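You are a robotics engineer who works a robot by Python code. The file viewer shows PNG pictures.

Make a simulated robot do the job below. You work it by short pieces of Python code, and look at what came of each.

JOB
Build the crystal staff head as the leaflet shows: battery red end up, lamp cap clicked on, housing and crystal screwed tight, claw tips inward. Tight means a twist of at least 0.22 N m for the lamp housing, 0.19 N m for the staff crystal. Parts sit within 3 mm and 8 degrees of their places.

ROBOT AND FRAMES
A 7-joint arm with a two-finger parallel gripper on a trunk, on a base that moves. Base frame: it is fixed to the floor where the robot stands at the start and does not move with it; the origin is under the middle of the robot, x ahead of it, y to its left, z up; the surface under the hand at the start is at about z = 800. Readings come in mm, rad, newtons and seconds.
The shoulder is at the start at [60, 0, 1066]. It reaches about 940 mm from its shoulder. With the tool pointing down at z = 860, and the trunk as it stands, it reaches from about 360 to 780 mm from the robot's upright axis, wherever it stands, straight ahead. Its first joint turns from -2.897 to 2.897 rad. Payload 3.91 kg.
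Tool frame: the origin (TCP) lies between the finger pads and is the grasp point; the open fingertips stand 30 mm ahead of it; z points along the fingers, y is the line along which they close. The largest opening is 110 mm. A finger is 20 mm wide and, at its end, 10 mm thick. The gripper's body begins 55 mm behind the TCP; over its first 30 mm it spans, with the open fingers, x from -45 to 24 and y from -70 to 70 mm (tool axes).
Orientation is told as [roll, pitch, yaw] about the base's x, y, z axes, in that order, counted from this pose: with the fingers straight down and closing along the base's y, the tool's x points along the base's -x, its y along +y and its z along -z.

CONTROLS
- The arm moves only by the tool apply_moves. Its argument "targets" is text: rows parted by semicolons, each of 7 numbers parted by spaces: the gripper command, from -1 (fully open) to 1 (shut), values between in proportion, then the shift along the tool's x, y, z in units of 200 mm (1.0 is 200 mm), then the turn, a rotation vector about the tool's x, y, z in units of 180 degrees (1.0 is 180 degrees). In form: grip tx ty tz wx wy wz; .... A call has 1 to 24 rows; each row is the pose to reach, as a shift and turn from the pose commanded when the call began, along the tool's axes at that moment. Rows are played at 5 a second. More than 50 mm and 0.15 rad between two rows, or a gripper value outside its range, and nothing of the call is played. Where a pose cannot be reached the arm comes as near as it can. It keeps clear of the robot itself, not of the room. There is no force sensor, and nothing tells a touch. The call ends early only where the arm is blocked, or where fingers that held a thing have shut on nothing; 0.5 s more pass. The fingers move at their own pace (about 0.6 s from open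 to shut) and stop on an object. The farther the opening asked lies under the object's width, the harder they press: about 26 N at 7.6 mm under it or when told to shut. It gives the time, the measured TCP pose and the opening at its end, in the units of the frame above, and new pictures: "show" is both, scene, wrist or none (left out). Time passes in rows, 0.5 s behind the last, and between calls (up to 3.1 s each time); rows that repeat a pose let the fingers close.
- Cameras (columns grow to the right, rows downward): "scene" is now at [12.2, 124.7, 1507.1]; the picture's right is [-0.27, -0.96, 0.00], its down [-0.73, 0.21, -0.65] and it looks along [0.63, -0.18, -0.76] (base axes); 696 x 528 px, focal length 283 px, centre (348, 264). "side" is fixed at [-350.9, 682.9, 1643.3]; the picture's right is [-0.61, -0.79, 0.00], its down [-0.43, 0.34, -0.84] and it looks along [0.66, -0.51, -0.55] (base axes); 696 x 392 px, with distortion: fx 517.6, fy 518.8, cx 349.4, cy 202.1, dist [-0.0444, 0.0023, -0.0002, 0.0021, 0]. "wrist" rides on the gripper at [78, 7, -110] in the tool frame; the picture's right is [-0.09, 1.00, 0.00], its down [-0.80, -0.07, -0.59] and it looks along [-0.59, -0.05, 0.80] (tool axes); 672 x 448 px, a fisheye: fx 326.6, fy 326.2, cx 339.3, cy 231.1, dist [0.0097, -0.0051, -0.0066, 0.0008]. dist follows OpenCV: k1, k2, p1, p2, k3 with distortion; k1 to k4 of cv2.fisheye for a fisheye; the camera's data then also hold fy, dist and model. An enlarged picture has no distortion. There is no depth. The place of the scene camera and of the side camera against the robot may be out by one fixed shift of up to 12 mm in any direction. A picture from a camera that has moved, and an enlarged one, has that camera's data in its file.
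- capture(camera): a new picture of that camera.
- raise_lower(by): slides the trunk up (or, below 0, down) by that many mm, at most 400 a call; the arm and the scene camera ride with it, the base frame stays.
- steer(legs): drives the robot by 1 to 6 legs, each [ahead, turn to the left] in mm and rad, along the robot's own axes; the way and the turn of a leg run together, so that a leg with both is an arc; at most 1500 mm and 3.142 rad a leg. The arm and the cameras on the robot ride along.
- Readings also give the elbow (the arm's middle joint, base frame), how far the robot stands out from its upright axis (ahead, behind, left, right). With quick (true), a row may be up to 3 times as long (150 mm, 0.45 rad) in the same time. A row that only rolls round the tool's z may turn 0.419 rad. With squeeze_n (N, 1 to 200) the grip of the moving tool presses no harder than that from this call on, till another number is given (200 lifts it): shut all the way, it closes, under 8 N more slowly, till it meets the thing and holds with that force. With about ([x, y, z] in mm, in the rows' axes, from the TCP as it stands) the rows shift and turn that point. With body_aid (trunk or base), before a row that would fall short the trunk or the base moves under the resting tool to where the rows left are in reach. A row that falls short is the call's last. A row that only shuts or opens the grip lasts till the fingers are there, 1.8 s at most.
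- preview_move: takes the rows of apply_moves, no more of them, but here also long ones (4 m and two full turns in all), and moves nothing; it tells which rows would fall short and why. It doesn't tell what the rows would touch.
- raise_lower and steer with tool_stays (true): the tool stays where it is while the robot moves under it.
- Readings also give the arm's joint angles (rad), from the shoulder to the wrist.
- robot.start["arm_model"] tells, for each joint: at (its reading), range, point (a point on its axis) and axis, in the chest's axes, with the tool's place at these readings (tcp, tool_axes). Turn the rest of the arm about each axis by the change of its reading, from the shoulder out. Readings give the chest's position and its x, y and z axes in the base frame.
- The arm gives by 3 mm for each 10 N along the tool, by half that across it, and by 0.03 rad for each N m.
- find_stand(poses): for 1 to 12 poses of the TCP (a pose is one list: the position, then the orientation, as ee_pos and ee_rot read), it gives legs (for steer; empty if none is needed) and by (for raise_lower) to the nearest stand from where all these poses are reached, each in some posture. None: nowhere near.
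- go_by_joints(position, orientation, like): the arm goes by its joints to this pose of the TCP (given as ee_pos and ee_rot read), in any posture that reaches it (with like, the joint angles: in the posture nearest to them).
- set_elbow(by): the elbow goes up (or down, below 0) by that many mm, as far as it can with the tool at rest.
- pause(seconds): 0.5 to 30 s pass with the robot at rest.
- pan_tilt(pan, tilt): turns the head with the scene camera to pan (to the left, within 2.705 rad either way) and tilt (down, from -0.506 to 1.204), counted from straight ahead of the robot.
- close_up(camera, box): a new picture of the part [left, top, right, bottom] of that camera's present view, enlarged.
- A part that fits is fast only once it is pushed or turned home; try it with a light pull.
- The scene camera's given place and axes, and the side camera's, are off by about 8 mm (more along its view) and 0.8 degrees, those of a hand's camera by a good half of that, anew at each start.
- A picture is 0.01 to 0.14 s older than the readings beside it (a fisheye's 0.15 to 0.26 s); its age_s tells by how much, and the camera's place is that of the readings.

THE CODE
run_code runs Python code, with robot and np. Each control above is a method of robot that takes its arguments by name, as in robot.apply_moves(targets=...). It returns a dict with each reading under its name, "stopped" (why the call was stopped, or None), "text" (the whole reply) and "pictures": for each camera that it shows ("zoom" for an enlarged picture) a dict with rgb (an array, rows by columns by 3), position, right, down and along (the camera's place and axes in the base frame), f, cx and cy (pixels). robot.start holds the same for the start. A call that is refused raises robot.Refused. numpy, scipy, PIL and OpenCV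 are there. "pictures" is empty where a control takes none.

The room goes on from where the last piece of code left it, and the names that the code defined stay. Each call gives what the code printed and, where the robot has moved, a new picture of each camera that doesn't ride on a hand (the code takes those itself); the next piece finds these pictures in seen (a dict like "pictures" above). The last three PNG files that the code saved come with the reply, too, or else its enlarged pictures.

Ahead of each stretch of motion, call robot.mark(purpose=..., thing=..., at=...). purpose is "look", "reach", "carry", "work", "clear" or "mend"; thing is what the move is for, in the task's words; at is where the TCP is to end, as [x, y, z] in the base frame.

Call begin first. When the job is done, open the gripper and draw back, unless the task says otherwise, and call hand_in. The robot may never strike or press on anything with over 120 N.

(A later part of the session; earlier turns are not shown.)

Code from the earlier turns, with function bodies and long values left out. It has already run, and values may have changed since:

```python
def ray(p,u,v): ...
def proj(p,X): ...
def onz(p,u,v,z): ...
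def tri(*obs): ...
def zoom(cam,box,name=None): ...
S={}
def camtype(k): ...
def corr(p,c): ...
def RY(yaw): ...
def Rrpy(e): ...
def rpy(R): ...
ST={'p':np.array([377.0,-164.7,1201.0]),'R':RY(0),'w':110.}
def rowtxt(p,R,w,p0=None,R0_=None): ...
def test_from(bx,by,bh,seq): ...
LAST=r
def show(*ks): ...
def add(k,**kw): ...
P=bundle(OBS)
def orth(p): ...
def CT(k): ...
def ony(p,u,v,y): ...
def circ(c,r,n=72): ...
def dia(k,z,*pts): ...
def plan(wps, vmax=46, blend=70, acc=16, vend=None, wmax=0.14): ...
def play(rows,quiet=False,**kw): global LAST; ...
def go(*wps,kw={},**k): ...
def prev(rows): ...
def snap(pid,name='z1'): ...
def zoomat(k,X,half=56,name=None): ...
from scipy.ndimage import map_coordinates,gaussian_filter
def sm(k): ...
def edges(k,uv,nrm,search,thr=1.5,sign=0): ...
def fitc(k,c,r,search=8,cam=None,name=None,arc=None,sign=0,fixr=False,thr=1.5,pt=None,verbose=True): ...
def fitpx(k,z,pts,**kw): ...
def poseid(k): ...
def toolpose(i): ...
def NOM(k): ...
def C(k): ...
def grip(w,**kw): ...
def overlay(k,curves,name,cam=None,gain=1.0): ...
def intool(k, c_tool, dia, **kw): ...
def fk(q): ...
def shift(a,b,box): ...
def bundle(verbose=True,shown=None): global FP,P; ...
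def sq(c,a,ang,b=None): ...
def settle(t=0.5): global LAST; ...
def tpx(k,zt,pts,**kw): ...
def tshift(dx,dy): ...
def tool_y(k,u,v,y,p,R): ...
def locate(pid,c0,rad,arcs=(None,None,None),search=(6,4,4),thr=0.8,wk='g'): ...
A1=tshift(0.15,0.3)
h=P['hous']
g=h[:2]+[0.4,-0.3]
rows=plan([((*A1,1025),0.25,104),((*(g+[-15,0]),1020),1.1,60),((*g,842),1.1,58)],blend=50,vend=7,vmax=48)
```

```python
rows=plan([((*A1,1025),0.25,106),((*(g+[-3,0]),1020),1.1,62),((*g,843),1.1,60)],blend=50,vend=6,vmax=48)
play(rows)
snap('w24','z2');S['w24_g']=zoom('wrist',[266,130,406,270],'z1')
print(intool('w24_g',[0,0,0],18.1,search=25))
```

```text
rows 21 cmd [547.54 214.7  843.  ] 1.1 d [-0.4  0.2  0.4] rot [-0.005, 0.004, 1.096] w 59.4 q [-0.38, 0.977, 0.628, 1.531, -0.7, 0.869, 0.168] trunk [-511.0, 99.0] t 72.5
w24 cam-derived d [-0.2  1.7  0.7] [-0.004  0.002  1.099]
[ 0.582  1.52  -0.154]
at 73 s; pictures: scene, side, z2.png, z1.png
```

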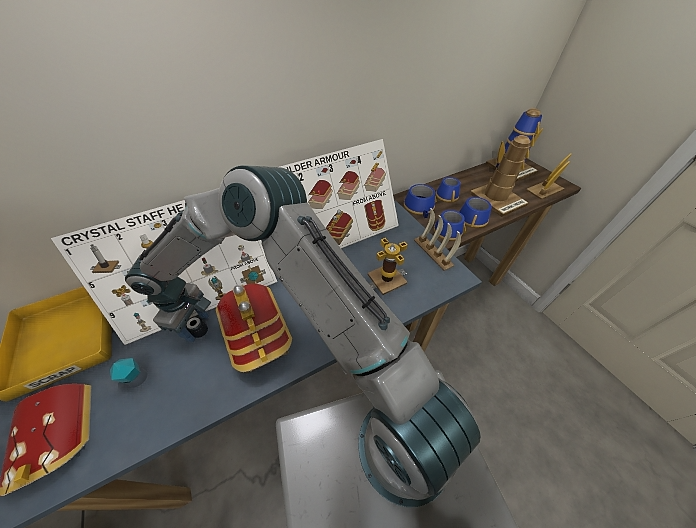

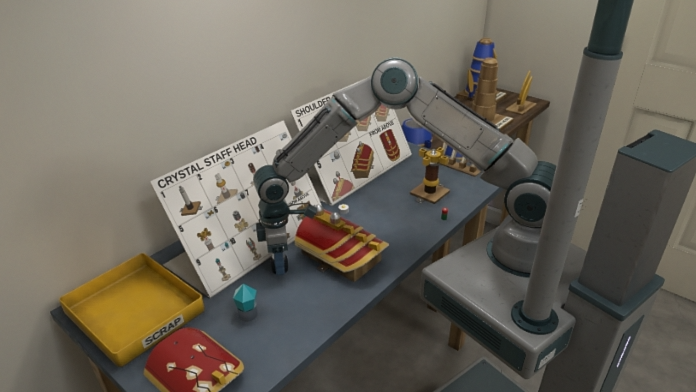

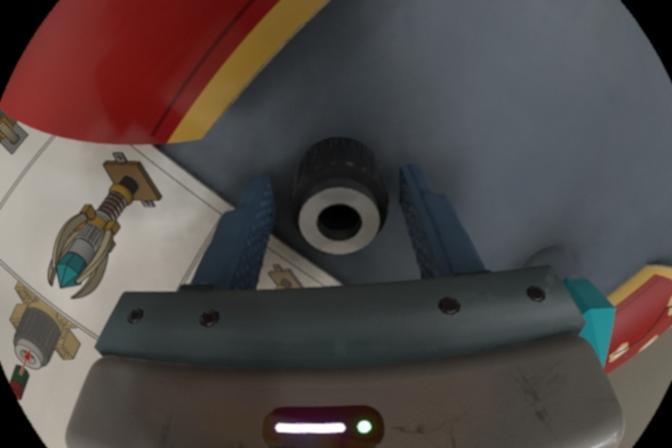

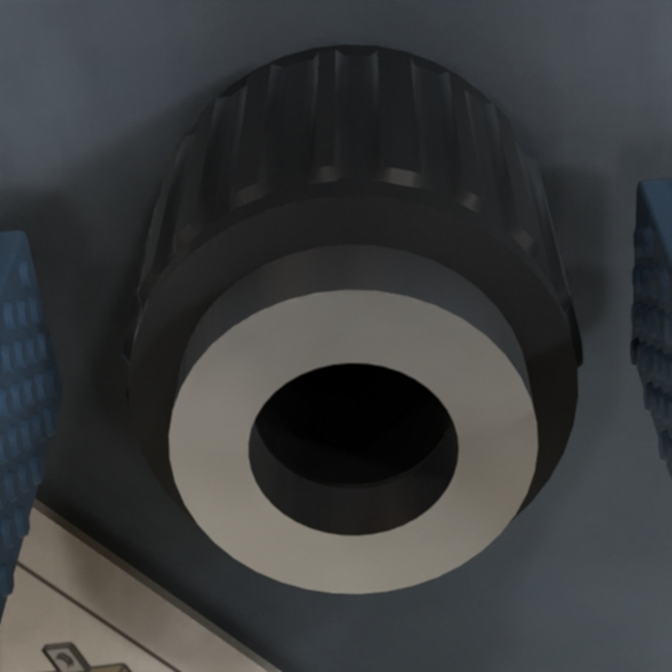

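```python
g=tshift(0.5,1.4)
play([np.r_[*g,842.5,1.1,50],np.r_[*g,842.5,1.1,33]],squeeze_n=20)
assert LAST['gripper_width']>37
S['w25_g']=zoom('wrist',[266,130,406,270]);c=intool('w25_g',[0,0,-1],32.1,search=14);print(c)
for H in (42,43,44): fitc('w25_g',c+[0,0,H],20.5,6,cam=CT('w25_g'),arc=[(40,140)],fixr=True,thr=0.5)
robot.mark(purpose='carry',thing='lamp housing',at=[572,-338.5,990])
AX=P['stud'][:2].copy();Y0=2.6
A1=AX+[0.8,-0.3]-(RY(Y0)@[c[0],c[1],0])[:2]
rows=plan([((*(g+[-10,0]),1030),1.15,33),((*A1,1035),Y0,33),((*A1,999),Y0,33)],blend=45,vend=6,vmax=48);prev(rows)
play(rows);settle()
print([l for l in LAST['text'].split('\n') if 'allow' in l])
snap('w26',None);S['w26_g']=zoom('wrist',[266,130,406,270]);S['w26_a']=zoom('wrist',[226,50,446,270],'z1')
zoomat('sd26_s',[571,-339,950],58,'z2');zoomat('sc26_s',[571,-339,950],58,'z3')
```

```text
rows 2 cmd [546.07 214.89 842.5 ] 1.1 d [ 0.9 -0.8  0.6] rot [-0.003, 0.002, 1.098] w 39.4 q [-0.382, 0.977, 0.627, 1.534, -0.7, 0.864, 0.171] trunk [-511.0, 99.0] t 73.7
[-0.576 -0.045 -1.026]
w25_g None c [-0.08 -0.7  40.97] dia 41.0 n 41 mad 0.151 px [330.5 242. ]
w25_g None c [-0.15  0.1  41.97] dia 41.0 n 48 mad 0.023 px [337.9 237.7]
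w25_g None c [-0.5   0.08 42.97] dia 41.0 n 48 mad 0.025 px [337.9 236.5]
21 every row is in reach
rows 21 cmd [ 573.41 -339.22  999.  ] 2.6 d [ 1.9 -0.9  2.7] rot [0.005, -0.003, 2.598] w 39.4 q [1.216, 0.728, 1.239, 1.918, -0.787, 1.1, -2.244] trunk [-511.0, 99.0] t 78.3
settled d [ 1.9 -1.1  2.5] rot [0.005, -0.003, 2.598] w 39.4 q [1.216, 0.728, 1.239, 1.918, -0.789, 1.1, -2.243] t 78.8
[]
w26 cam-derived d [ 0.9 -0.9  1.3] [ 0.005 -0.001  2.599]
at 79 s; pictures: scene, side, z1.png, z2.png, z3.png
```

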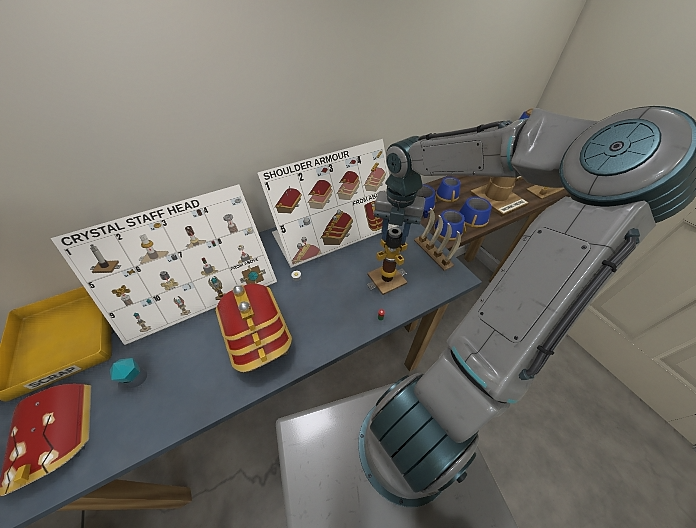

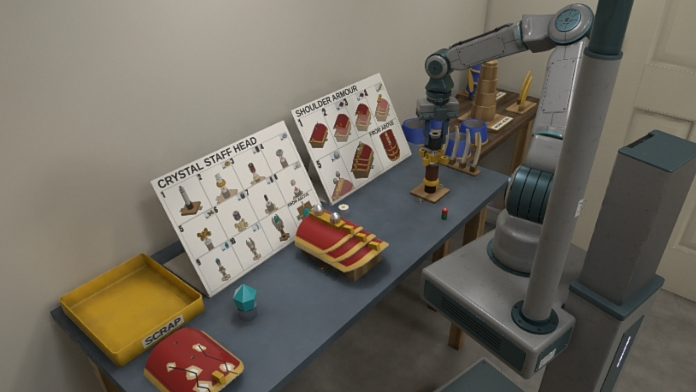

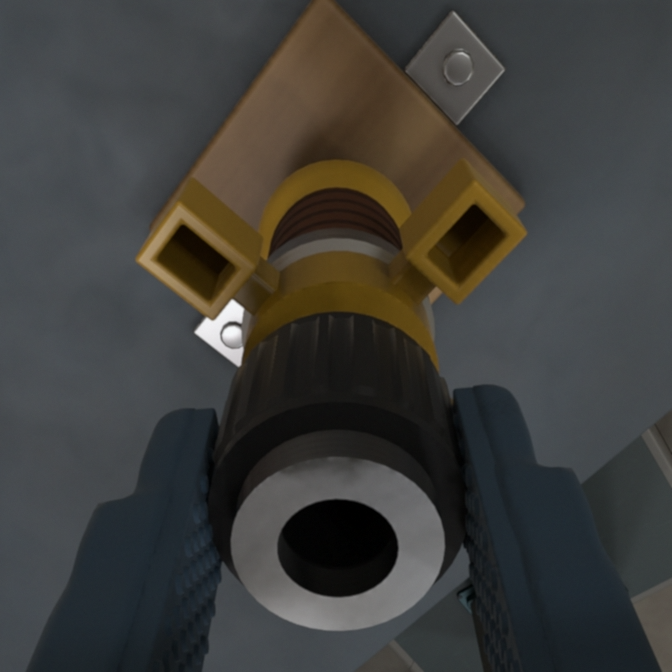

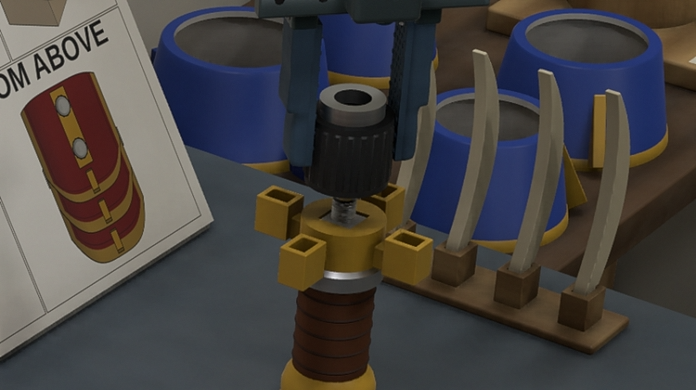

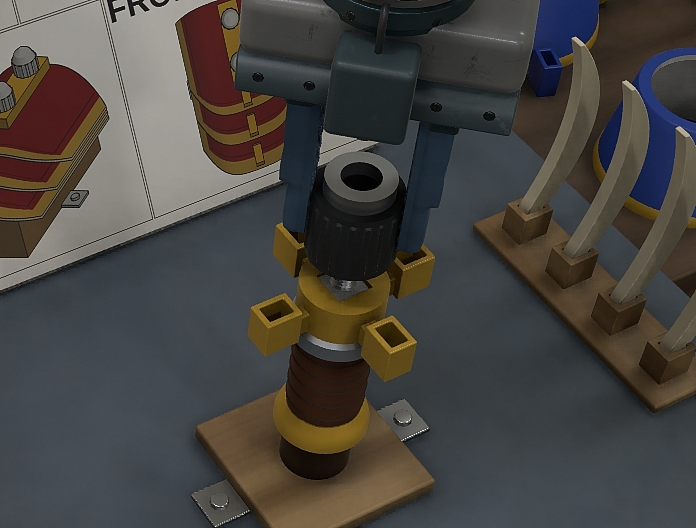

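```python
add('w26_a',boltF=(458.5,67),boltN=(233.5,335))
c,r=fitc('w26_g',[574,-339.5,1002],16.05,16,name='h26')
fitc('sd26_s',c,16.05,4,name='h26',sign=-1);fitc('sc26_s',c,16.05,4,name='h26',sign=-1)
# sockets: sA far (+d), sB right (-s), sC near (-d), sD left (+s)
add('w26_a',sA=(197,262),sB=(468.5,243.5));add('sd26_s',sA=(281,196),sC=(408.5,238.5),sD=(303,245));add('sc26_s',sC=(391.5,334),sD=(275,311))
bundle(shown=['stud','h26','boltN','boltF','sA','sB','sC','sD'])
fitc('w26_a',[572,-338.6,937.6],20.95,5,arc=[(20,160)],fixr=True,thr=0.6)
fitc('w26_g',P['h26']-[0,0,43],20.5,5,arc=[(40,140)],fixr=True,thr=0.6)
print(P['stud']-P['h26'])
```

```text
w26_g h26 c [ 574.4  -339.92 1002.  ] dia 32.09 n 180 mad 0.029 px [336.7 470.9]
sd26_s h26 c [ 572.7 -338.8 1002. ] dia 32.19 n 180 mad 0.013 px [353.1  97.7]
sc26_s h26 c [ 572.96 -339.36 1002.  ] dia 32.02 n 153 mad 0.007 px [361.5 176.4]
cost 55.48754732718283 221
scene [6.883 1.843 2.343] [-2.76  -0.902  2.353]
side [ 1.308 -0.014 -3.814] [ 7.097 -4.497  3.867]
wrist [0.232 0.205 5.826] [1.103 8.713 0.616]
wrist sd [0.16  0.293 0.526] [0.985 0.838 0.761] finger [ 9.478  0.824 29.625] dia {'gold': 26.98, 'hous': 18.11, 'silver': 26.85, 'grip': 26.92, 'gold2': 27.1, 'g8': 26.99, 'g13': 26.97, 'goldS': 38.03, 'h21': 41.83, 'h26': 32.19}
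w8 [-0.364 -0.062 -0.004] [ 0.035 -0.17  -0.015]
w13 [ 0.05  -0.41  -0.128] [0.414 0.264 0.176]
w17 [ 0.086 -0.291  0.109] [-0.589 -0.047 -0.213]
w21 [-0.261 -0.309 -0.05 ] [ 0.255 -0.197  0.041]
w26 [0.136 0.169 0.254] [-0.224 -0.079 -0.123]
stud [ 572.33 -338.62  950.55] [0.3 0.2 0.6] maxres 1.4
boltN [ 559.84 -283.01  805.59] [0.3 0.2 0.6] maxres 1.2
boltF [ 584.49 -394.12  805.53] [0.3 0.3 0.7] maxres 1.2
h26 [ 573.71 -339.61 1001.4 ] [0.3 0.3 0.5] maxres 0.1
sA [ 608.24 -331.2   937.08] [0.3 0.3 0.7] maxres 0.3
sC [ 536.01 -347.13  937.74] [0.9 0.8 1.1] maxres 0.2
sD [ 563.2  -301.93  937.85] [0.9 0.7 1. ] maxres 0.1
w26_a None c [ 572.04 -339.15  937.6 ] dia 41.9 n 69 mad 0.049 px [339.9 379.8]
w26_g None c [ 573.91 -340.09  958.4 ] dia 41.0 n 47 mad 0.023 px [337.7 237.3]
[ -1.381   0.992 -50.852]
at 79 s; pictures: none, as the robot has not moved
```

```python
A1=ST['p'][:2]+[-1.5,1.2]
play([np.r_[*A1,z,Y0,33] for z in (996,993)]);settle()
def meas_h(n,zguess,names=(None,None,None)):
    snap('w%d'%n,None);S['w%d_g'%n]=zoom('wrist',[266,130,406,270]);S['w%d_a'%n]=zoom('wrist',[226,60,446,280],names[0])
    zoomat('sd%d_s'%n,[571,-339,950],58,names[1]);zoomat('sc%d_s'%n,[571,-339,950],58,names[2])
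    ct=intool('w%d_g'%n,[-0.5,0,-1],32.1,search=14);p,R=toolpose('w%d'%n);c0=p+R@ct
    obs=[(C('w%d_g'%n),*proj(C('w%d_g'%n),c0)[0])]
    for k in ('sd%d_s'%n,'sc%d_s'%n):
        c,r=fitc(k,c0,16.05,5,sign=-1,fixr=True);obs.append((C(k),*proj(C(k),c)[0]))
    print('in tool',ct,'by readings',c0,'tri',*tri(*obs))
meas_h(27,995,('z1','z2',None))
fitc('w27_a',[572,-338.6,937.6],20.95,8,arc=[(20,160)],fixr=True,thr=0.6)
```

```text
rows 2 cmd [ 571.91 -338.02  993.  ] 2.6 d [ 1.4 -1.6  1.5] rot [0.005, -0.003, 2.596] w 39.4 q [1.211, 0.731, 1.23, 1.929, -0.796, 1.087, -2.234] trunk [-511.0, 99.0] t 79.4
settled d [ 1.3 -1.6  1.3] rot [0.005, -0.003, 2.596] w 39.4 q [1.211, 0.733, 1.23, 1.929, -0.798, 1.086, -2.234] t 79.9
w27 cam-derived d [ 0.5 -0.6  1.3] [ 0.005 -0.001  2.599]
sd27_s None c [ 572.94 -339.55  995.15] dia 32.1 n 180 mad 0.005 px [353. 110.]
sc27_s None c [ 572.68 -339.07  995.15] dia 32.1 n 180 mad 0.001 px [358.8 188.8]
in tool [-0.747 -0.044 -0.825] by readings [ 572.199 -338.707  995.148] tri [ 572.375 -338.89   995.518] [0.05, 0.05, 0.03]
w27_a None c [ 571.82 -339.04  937.6 ] dia 41.9 n 69 mad 0.056 px [339.  353.4]
at 80 s; pictures: scene, side, z1.png, z2.png
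```

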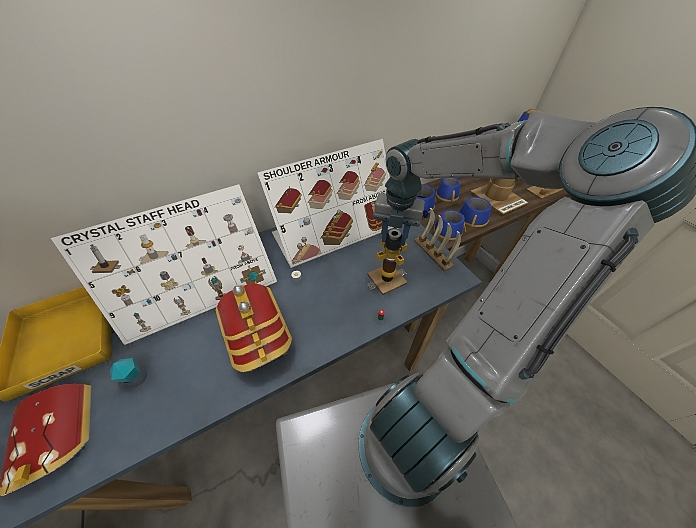

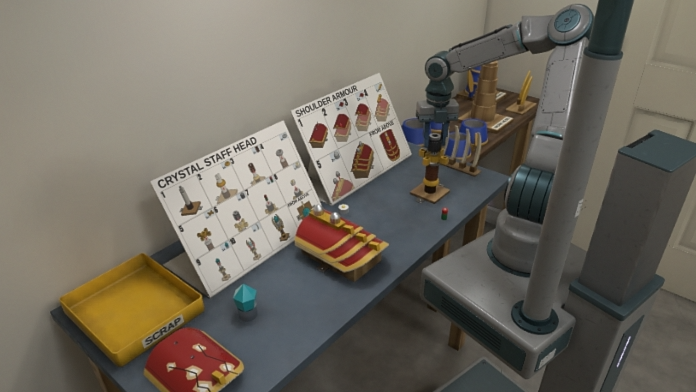

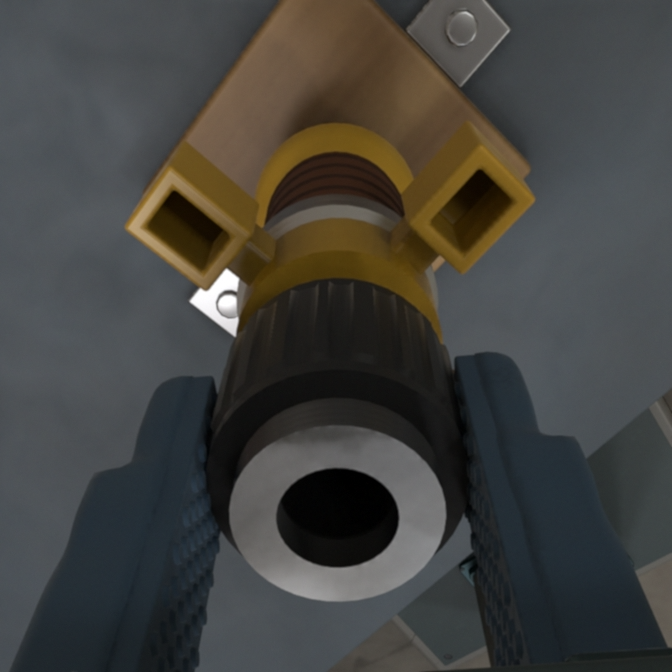

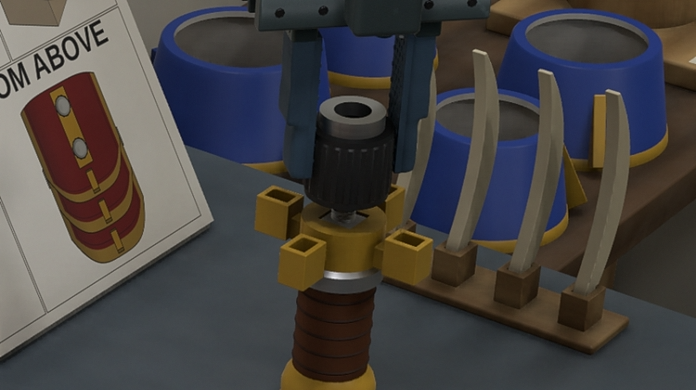

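```python
A1=ST['p'][:2]+[-0.1,0.3]
play([np.r_[*A1,z,Y0,33] for z in (991,989,987,985)]);settle()
meas_h(28,987,('z1','z2',None))
```

```text
rows 4 cmd [ 571.81 -337.72  985.  ] 2.6 d [ 0.2 -0.9  2.2] rot [0.003, -0.002, 2.596] w 39.4 q [1.204, 0.74, 1.216, 1.941, -0.81, 1.066, -2.224] trunk [-511.0, 99.0] t 81.2
settled d [ 0.2 -0.9  2.2] rot [0.003, -0.002, 2.596] w 39.4 q [1.204, 0.738, 1.216, 1.943, -0.812, 1.066, -2.222] t 81.7
w28 cam-derived d [ 0.1 -0.7  0.8] [0.003 0.002 2.598]
sd28_s None c [ 571.63 -338.21  987.16] dia 32.1 n 180 mad 0.003 px [351.6 126.6]
sc28_s None c [ 571.71 -338.05  987.16] dia 32.1 n 180 mad 0.002 px [355.2 204.1]
in tool [-0.607  0.125 -0.681] by readings [ 571.384 -338.314  987.161] tri [ 571.536 -338.161  987.221] [0.21, 0.04, 0.18]
at 82 s; pictures: scene, side, z1.png, z2.png
```

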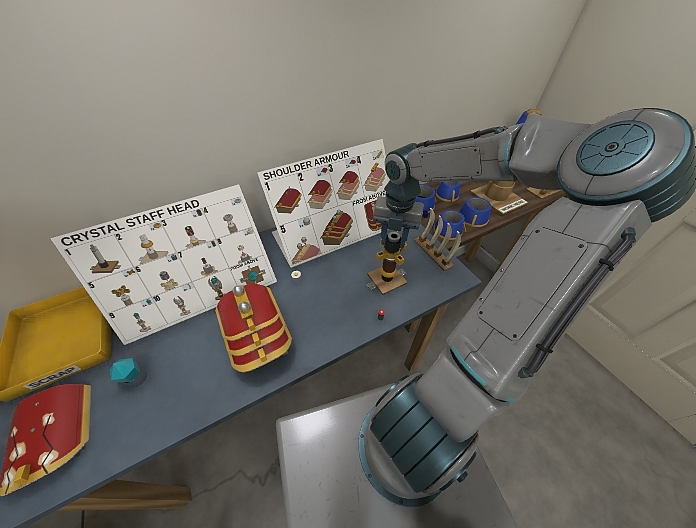

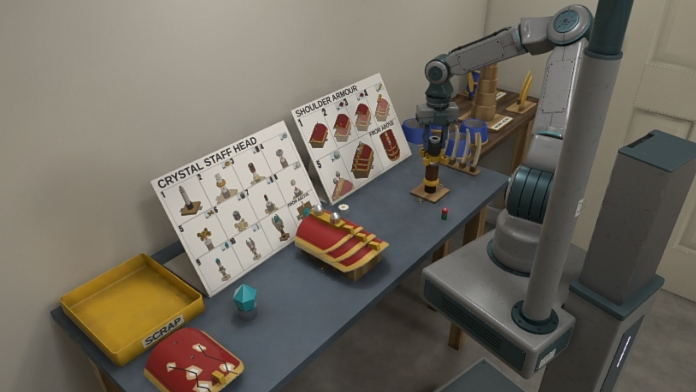

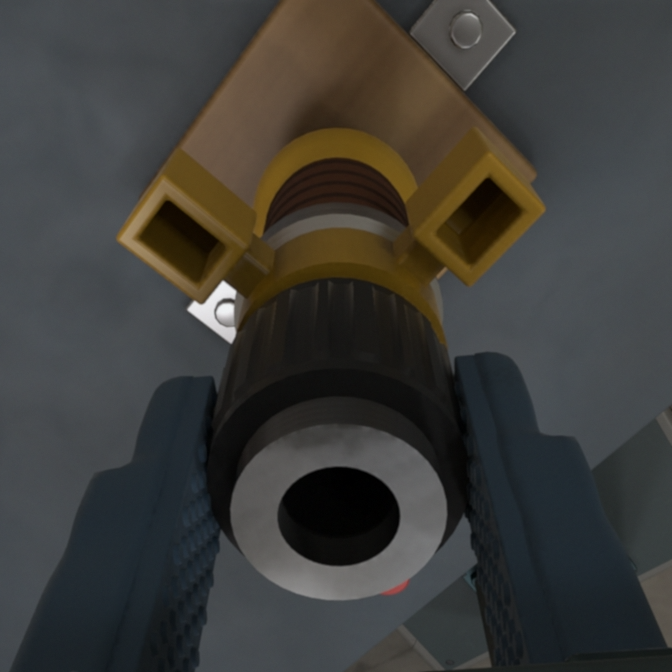

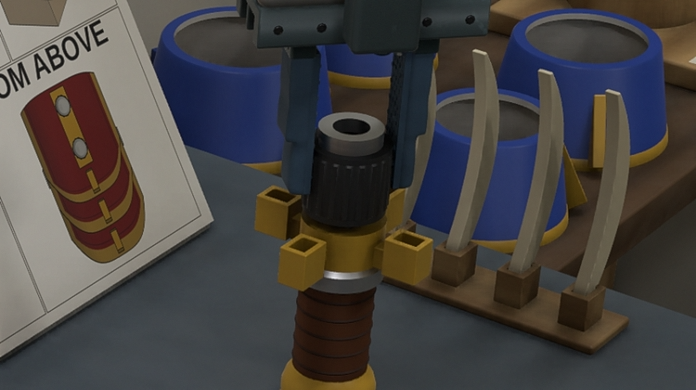

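```python
A1=ST['p'][:2]+[0.6,-0.4]
play([np.r_[*A1,z,Y0,33] for z in (982.5,980,978)]);settle()
meas_h(29,981,('z1','z2',None))
```

```text
rows 3 cmd [ 572.41 -338.12  978.  ] 2.6 d [-0.4 -0.4  9.1] rot [0.005, 0.002, 2.596] w 39.4 q [1.199, 0.742, 1.211, 1.939, -0.813, 1.066, -2.22] trunk [-511.0, 99.0] t 82.4
settled d [-0.5 -0.5  9. ] rot [0.001, 0.005, 2.599] w 39.4 q [1.203, 0.74, 1.213, 1.941, -0.813, 1.061, -2.222] t 82.9
w29 cam-derived d [-0.9 -1.4  6.5] [0.001 0.006 2.6  ]
sd29_s None c [ 572.32 -338.98  986.63] dia 32.1 n 180 mad 0.007 px [351.6 126.7]
sc29_s None c [ 572.62 -338.36  986.63] dia 32.1 n 180 mad 0.005 px [355.  203.5]
in tool [-0.446  0.191 -0.876] by readings [ 571.211 -339.009  986.628] tri [ 571.83  -338.593  987.015] [0.7, 0.13, 0.6]
at 83 s; pictures: scene, side, z1.png, z2.png
```

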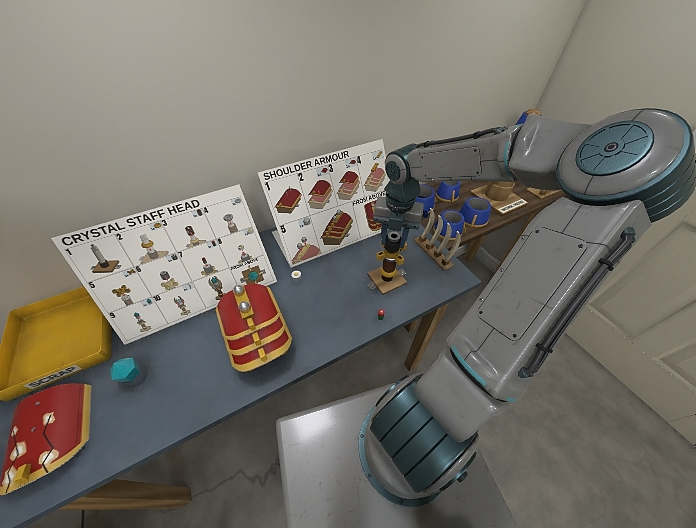

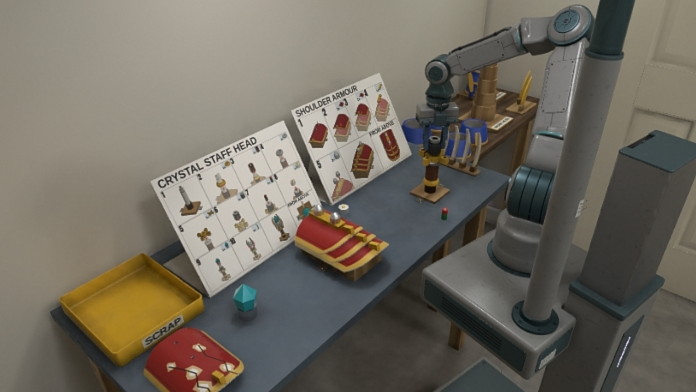

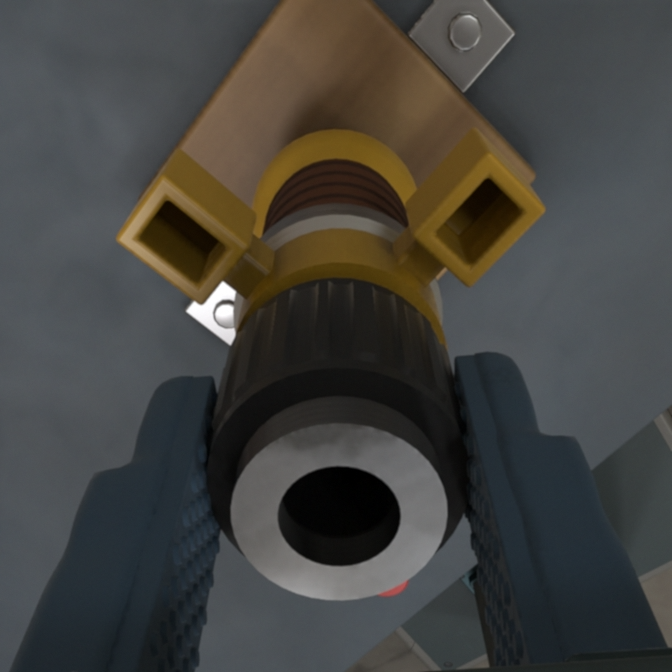

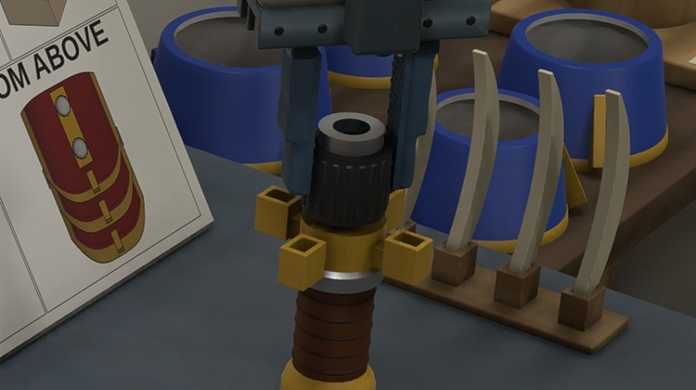

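```python
robot.mark(purpose='work',thing='lamp housing',at=[572.4,-338.4,980])
A1=np.array([572.5,-338.2])
rows=[np.r_[*A1,982,Y0-0.1,33]]+[np.r_[*A1,982,y,33] for y in np.linspace(Y0-0.1,Y0-np.pi,11)[1:]]
play(rows)
meas_h(30,981,('z1','z2',None))
print(LAST['text'])
```

```text
rows 11 cmd [ 572.5 -338.2  982. ] -0.542 d [-0.6 -0.1  2.9] rot [0.0, 0.003, -0.537] w 39.4 q [0.707, 0.429, 0.471, 1.939, -0.257, 0.836, 0.44] trunk [-511.0, 99.0] t 85.5
w30 cam-derived d [-1.3 -0.5  3.2] [ 0.001  0.004 -0.535]
sd30_s None c [ 571.87 -338.41  986.12] dia 32.1 n 180 mad 0.002 px [351.4 128.3]
sc30_s None c [ 571.88 -338.3   986.12] dia 32.1 n 180 mad 0.002 px [355.3 205.5]
in tool [-0.432  0.048 -1.051] by readings [ 571.97  -338.674  986.124] tri [ 572.009 -338.545  986.024] [0.16, 0.02, 0.17]
time_s: 85.5
ee_pos: [571.9, -338.3, 984.9]
ee_rot: [0.0, 0.003, -0.537]
gripper_width: 39.4
joint angles: [0.707, 0.429, 0.471, 1.939, -0.257, 0.836, 0.44]
elbow: [293.2, -299.9, 1399.9]
joints allow a turn about the tool's z of: [3.665, -4.189]
trunk travel left (down, up): [-511.0, 99.0]
robot x, y, heading: [75.3, -192.3, 0.006]
stands out: [545.0, 259.0, 258.0, 258.0]
chest position: [77.4, -193.1, 1067.8]
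chest axes: [[1.0, 0.0015, 0.0005], [-0.0015, 1.0, 0.0], [-0.0005, 0.0, 1.0]]
head pan, tilt: [-0.279, 0.862]
at 86 s; pictures: scene, side, z1.png, z2.png
```

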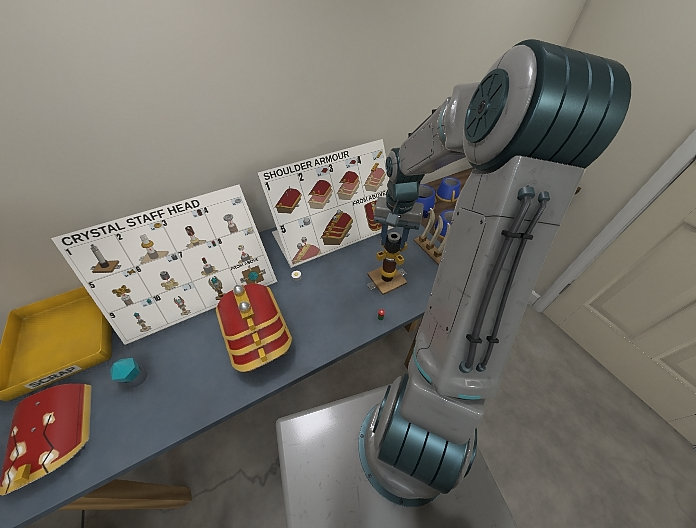

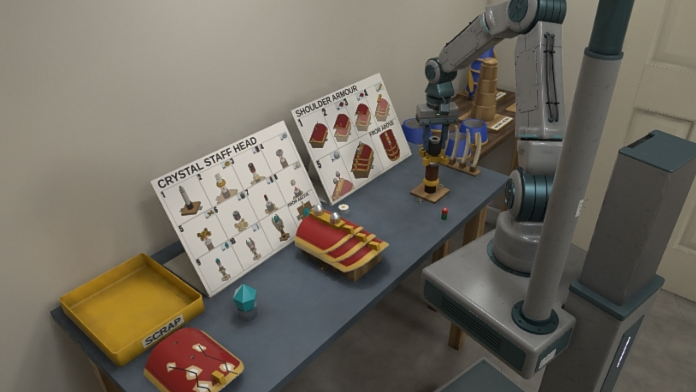

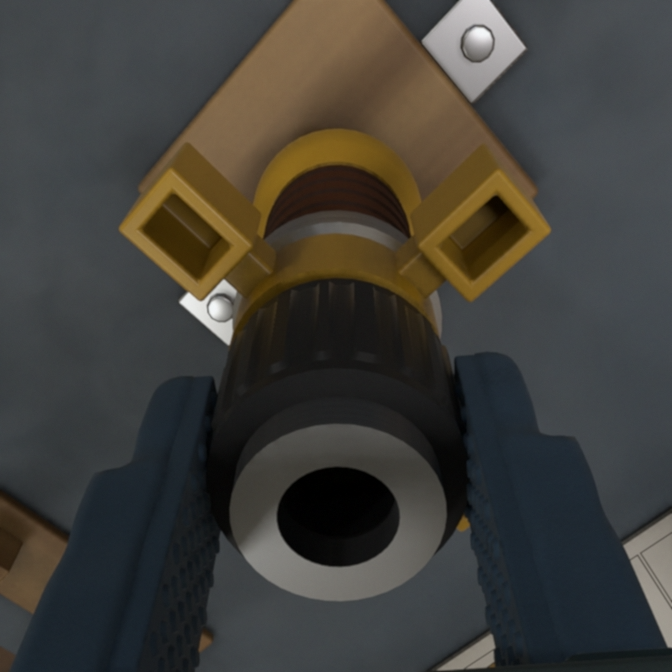

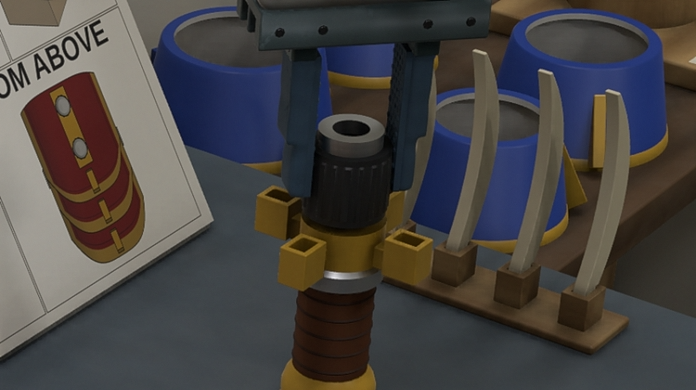

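```python
y0=ST['yaw']
rows=[np.r_[*A1,981,y0-0.1,33]]+[np.r_[*A1,981,y,33] for y in np.linspace(y0-0.1,y0-np.pi,11)[1:]]
prev(rows)
play(rows)
meas_h(31,981,('z1','z2',None))
print(LAST['text'])
```

```text
11 every row is in reach
rows 11 cmd [ 572.5 -338.2  981. ] -3.683 d [-1.5  0.5  2.8] rot [-0.002, 0.0, 2.606] w 39.4 q [-0.216, 0.475, -0.681, 1.943, 0.393, 0.859, 3.011] trunk [-511.0, 99.0] t 88.2
w31 cam-derived d [ 0.3 -0.6  2.6] [-0.002  0.002  2.603]
sd31_s None c [ 572.78 -339.53  984.55] dia 32.1 n 180 mad 0.006 px [351.4 130. ]
sc31_s None c [ 570.07 -335.94  984.55] dia 32.1 n 41 mad 0.42 px [351.4 211.9]
in tool [-0.754  0.002 -0.857] by readings [ 571.269 -337.884  984.55 ] tri [ 571.037 -337.299  984.609] [0.57, 1.18, 1.3]
time_s: 88.2
ee_pos: [571.0, -337.7, 983.8]
ee_rot: [-0.002, 0.0, 2.606]
gripper_width: 39.4
joint angles: [-0.216, 0.475, -0.681, 1.943, 0.393, 0.859, 3.011]
elbow: [336.5, -171.7, 1391.3]
joints allow a turn about the tool's z of: [0.524, -6.283]
trunk travel left (down, up): [-511.0, 99.0]
robot x, y, heading: [75.4, -192.3, 0.006]
stands out: [584.0, 259.0, 258.0, 258.0]
chest position: [76.4, -192.7, 1065.8]
chest axes: [[1.0, 0.0014, 0.0002], [-0.0014, 1.0, -0.0006], [-0.0002, 0.0006, 1.0]]
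head pan, tilt: [-0.279, 0.862]
at 88 s; pictures: scene, side, z1.png, z2.png
```

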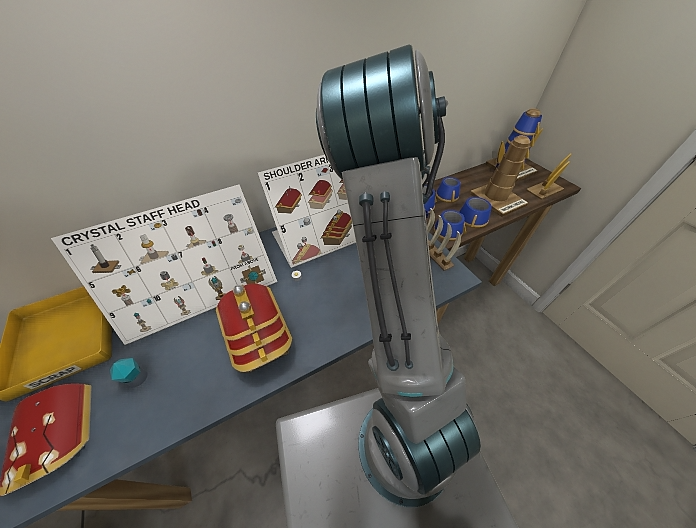

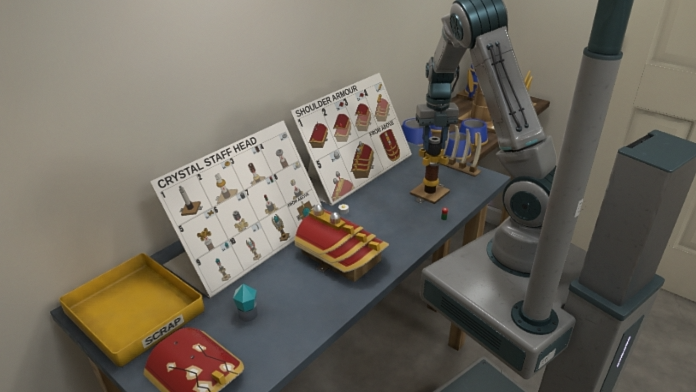

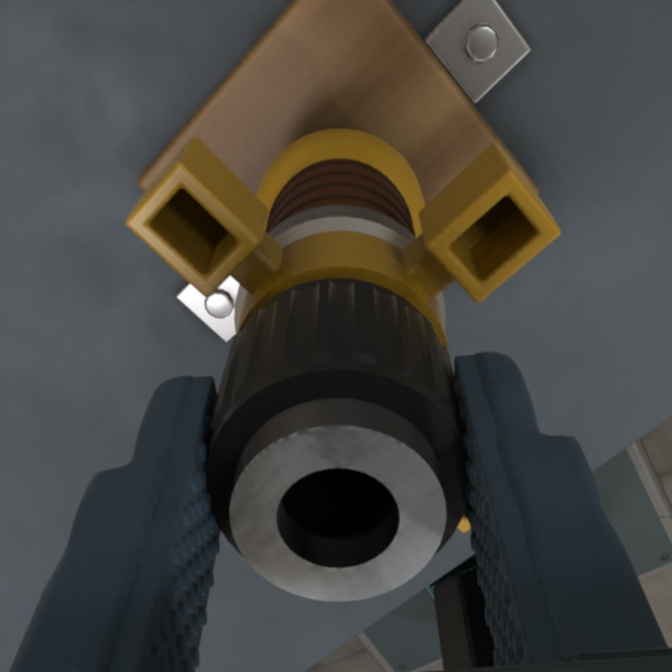

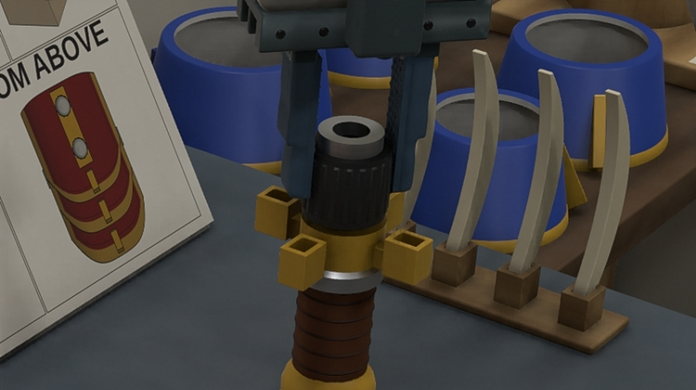

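```python
def rewind(z,wopen,wshut,y_to,**kw):
    y0=ST['yaw'];n=int(np.ceil((y_to-y0)/0.40))
    rows=[np.r_[ST['p'],y0,wopen],np.r_[*A1,z,y0+0.12,wopen]]+[np.r_[*A1,z,y,wopen] for y in np.linspace(y0+0.12,y_to-0.12,n+1)[1:]]+[np.r_[*A1,z,y_to,wopen],np.r_[*A1,z,y_to,wshut]]
    return play(rows,**kw)
def stroke(z,y_to,step=0.33,**kw):
    y0=ST['yaw'];w=ST['w'];n=int(np.ceil((y0-y_to-0.2)/step))
    rows=[np.r_[*A1,z,y0-0.1,w]]+[np.r_[*A1,z,y,w] for y in np.linspace(y0-0.1,y_to+0.1,n+1)[1:]]+[np.r_[*A1,z,y_to,w]]
    return play(rows,**kw)
def ztop(n,zg,rad=16.05,name=None,**kw):
    k='sd%d_s'%n;zoomat(k,[571,-339,950],58,name)
    c,r=fitc(k,[572.1,-338.6,zg],rad,6,sign=-1,fixr=True,verbose=False,**kw);o,d=ray(C(k),*proj(C(k),c)[0])
    t=((np.array([572.1,-338.6])-o[:2])@d[:2])/(d[:2]@d[:2]);return (o+t*d).round(2)
print(ztop(31,985))
robot.mark(purpose='work',thing='lamp housing',at=[572.4,-338.4,982])
A1=np.array([572.4,-338.2])
rewind(984,52,33,Y0,squeeze_n=15)
S['w32_g']=zoom('wrist',[266,130,406,270],'z1');print(ztop(32,985),intool('w32_g',[0,0,0],32.1,search=14))
stroke(982,Y0-2*np.pi)
S['w33_g']=zoom('wrist',[266,130,406,270],'z2');print(ztop(33,984,name='z3'),intool('w33_g',[0,0,0],32.1,search=14))
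```

```text
[ 572.01 -338.68  985.1 ]
rows 20 cmd [ 572.4 -338.2  984. ] 2.6 d [-1.2  0.3 -0.2] rot [-0.002, -0.003, 2.597] w 39.4 q [0.862, 0.471, 0.67, 1.941, -0.375, 0.859, -2.59] trunk [-511.0, 99.0] t 93.8
[ 572.02 -338.67  985.12] [-1.017 -0.033 -0.823]
rows 21 cmd [ 572.4 -338.2  982. ] -3.683 d [ 0.3 -0.6 -0.1] rot [-0.002, 0.001, 2.593] w 39.4 q [-0.333, 0.525, -0.838, 1.946, 0.504, 0.888, 2.925] trunk [-511.0, 99.0] t 98.5
[ 572.05 -338.65  983.34] [-0.602  0.01  -1.085]
at 98 s; pictures: scene, side, z1.png, z2.png, z3.png
```

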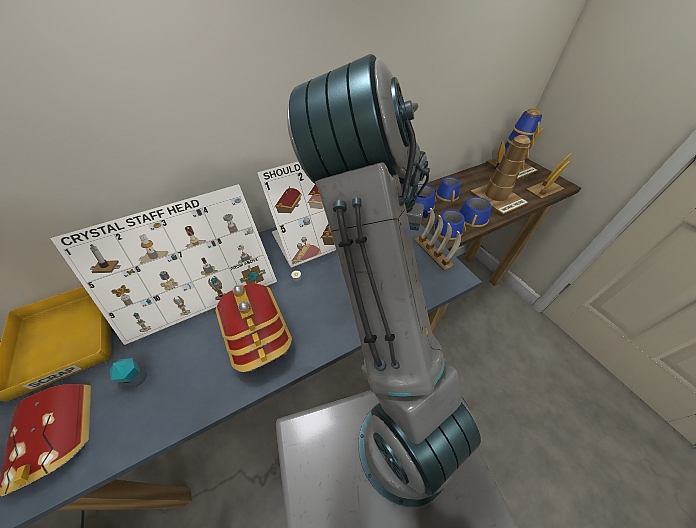

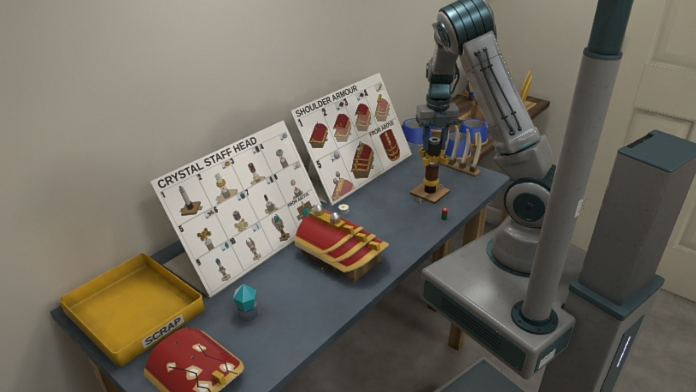

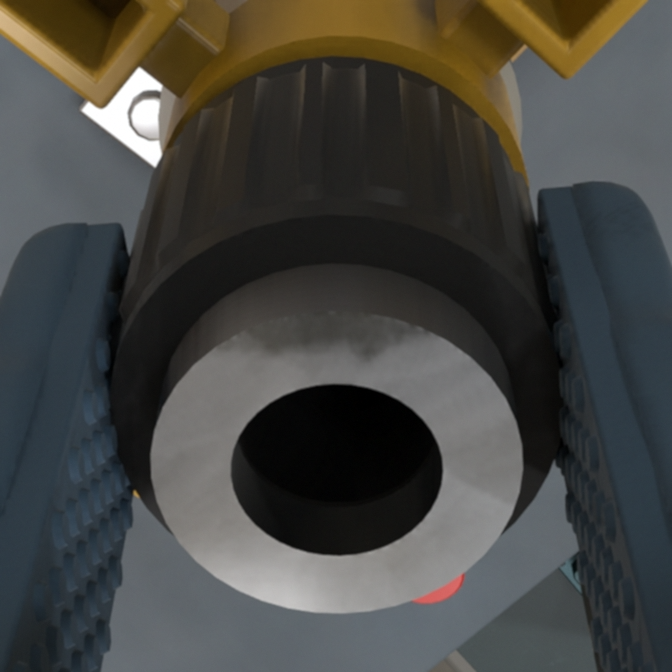

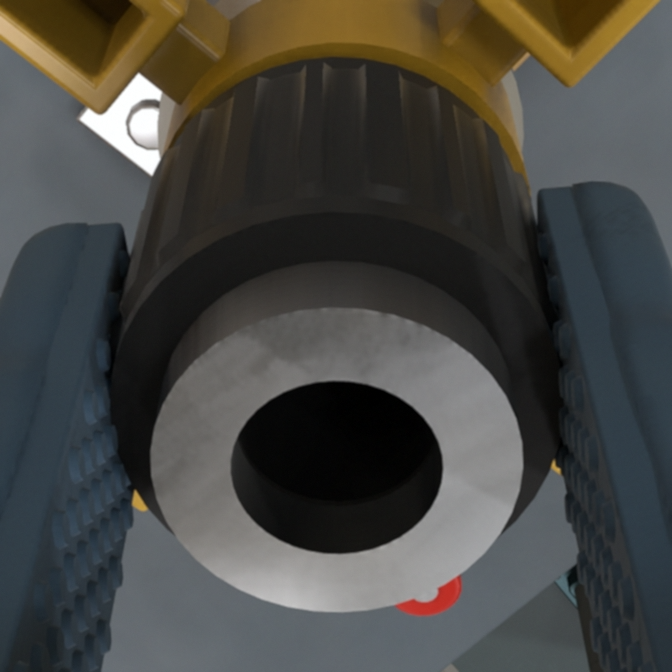

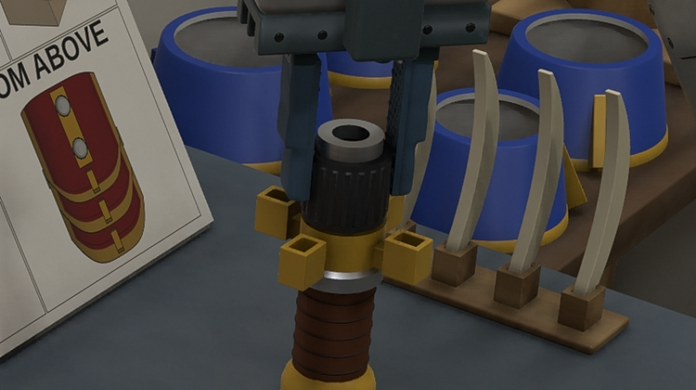

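```python
robot.mark(purpose='work',thing='lamp housing',at=[572.4,-338.4,980])
rewind(982.3,52,33,Y0)
S['w34_g']=zoom('wrist',[266,130,406,270],'z1');print(ztop(34,983.3),intool('w34_g',[0,0,0],32.1,search=14))
stroke(980.5,Y0-2*np.pi)
S['w35_g']=zoom('wrist',[266,130,406,270],'z2');print(ztop(35,982,name='z3'),intool('w35_g',[0,0,0],32.1,search=14))
```

```text
rows 20 cmd [ 572.4 -338.2  982.3] 2.6 d [0.3 0.3 0.7] rot [0.0, -0.001, 2.602] w 39.7 q [0.775, 0.443, 0.559, 1.946, -0.312, 0.838, -2.649] trunk [-511.0, 99.0] t 104.0
[ 572.05 -338.64  983.35] [ 0.173  0.06  -0.41 ]
rows 21 cmd [ 572.4 -338.2  980.5] -3.683 d [-1.6 -0.3  1. ] rot [0.001, -0.004, 2.595] w 39.5 q [-0.353, 0.539, -0.864, 1.946, 0.524, 0.897, 2.908] trunk [-511.0, 99.0] t 108.6
[ 572.06 -338.64  981.6 ] [ 0.042  0.048 -0.31 ]
at 109 s; pictures: scene, side, z1.png, z2.png, z3.png
```

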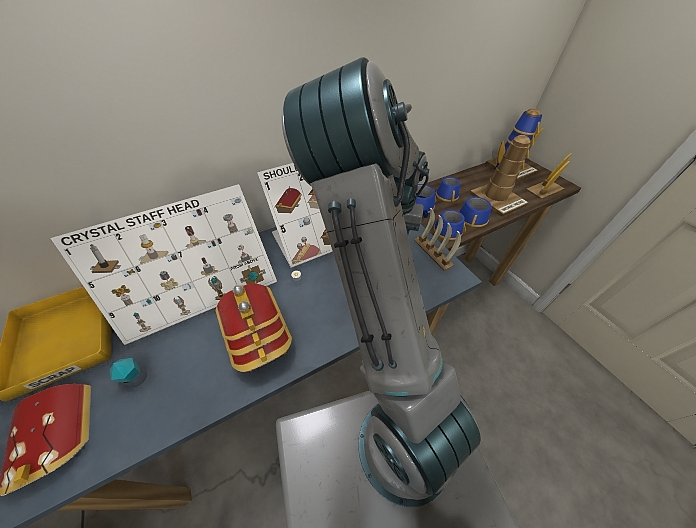

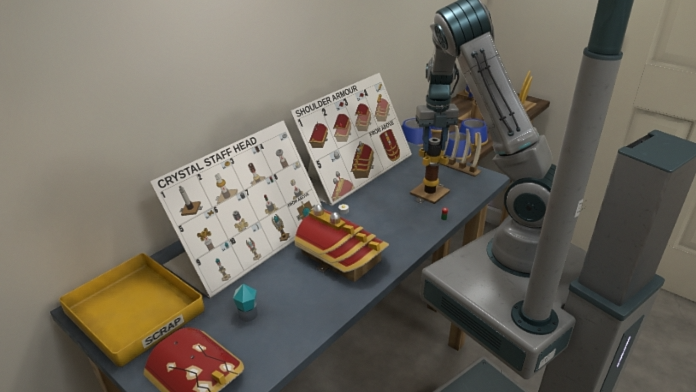

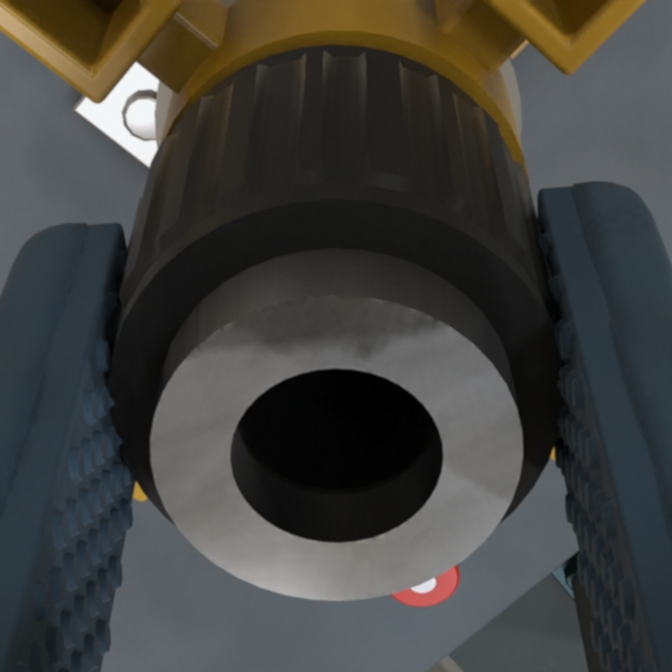

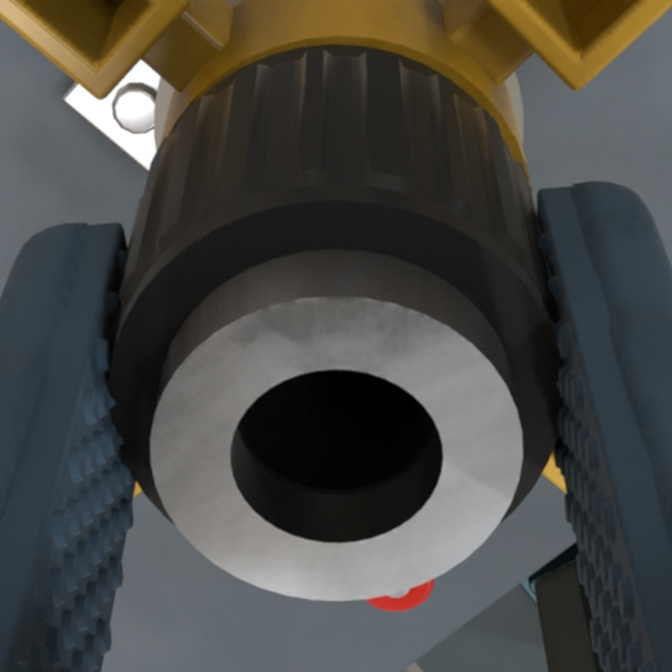

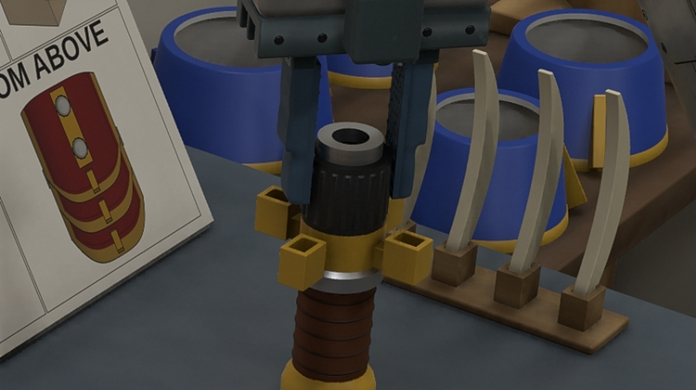

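```python
def unwrap(k,c,r,z0,z1,a0=-50,a1=60):
    cam=CT(k);an=np.radians(np.arange(a0,a1,0.25));im=sm(k).mean(2);out=[]
    for z in np.linspace(z0,z1,12):
        uv=proj(cam,np.stack([c[0]+r*np.cos(an),c[1]+r*np.sin(an),0*an+c[2]+z],1))
        out.append(map_coordinates(im,[uv[:,1]-.5,uv[:,0]-.5],order=1))
    return an,np.mean(out,0)
def ribphase(k):
    c=intool(k,[0,0,0],32.1,search=14);an,v=unwrap(k,c,21,16,38);g=np.abs(np.gradient(v));g-=g.mean()
    sp={n:(g*np.hanning(len(g))*np.exp(-1j*n*an)).sum() for n in range(14,70)}
    return c,g,sp
def slip(k0,k1):
    c0,g0,_=ribphase(k0);c1,g1,_=ribphase(k1);cc=np.correlate(g1,g0,'full')/np.linalg.norm(g0)/np.linalg.norm(g1);m=len(g0)-1
    j=np.argmax(cc[m-40:m+41])-40;return j*0.25,round(cc[m+j],2),round(cc[m],2)
print(slip('w34_g','w35_g'),slip('w32_g','w33_g'))
robot.mark(purpose='work',thing='lamp housing',at=[572.4,-338.4,980])
rewind(980.7,52,33,Y0)
S['w36_g']=zoom('wrist',[266,130,406,270],'z1');print(ztop(36,981.6))
n=37
for dy in (2.4,0.8,0.8,0.8,0.8,0.68):
    stroke(979.8,ST['yaw']-dy,step=0.3)
    S['w%d_g'%n]=zoom('wrist',[266,130,406,270],'z2');s=slip('w36_g','w%d_g'%n);print(ztop(n,981,name='z3'),s)
    n+=1
    lag=(LAST['ee_rot'][2]-ST['yaw']+np.pi)%(2*np.pi)-np.pi
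    if abs(s[0])>1 or s[2]<0.4 or lag>0.014: break
```

```text
(np.float64(0.0), np.float64(0.96), np.float64(0.96)) (np.float64(0.0), np.float64(0.87), np.float64(0.87))
rows 20 cmd [ 572.4 -338.2  980.7] 2.6 d [-1.3 -0.4  0.8] rot [0.004, -0.005, 2.603] w 40.0 q [0.764, 0.447, 0.546, 1.944, -0.309, 0.838, -2.651] trunk [-511.0, 99.0] t 114.5
[ 572.07 -338.63  981.6 ]
rows 10 cmd [ 572.4 -338.2  979.8] 0.2 d [-0.4  0.7  1.4] rot [-0.002, -0.002, 0.206] w 40.6 q [0.335, 0.394, 0.014, 1.946, -0.009, 0.798, -0.52] trunk [-511.0, 99.0] t 117.4
[ 572.04 -338.65  981.58] (np.float64(8.75), np.float64(0.22), np.float64(-0.08))
at 117 s; pictures: scene, side, z1.png, z2.png, z3.png
```

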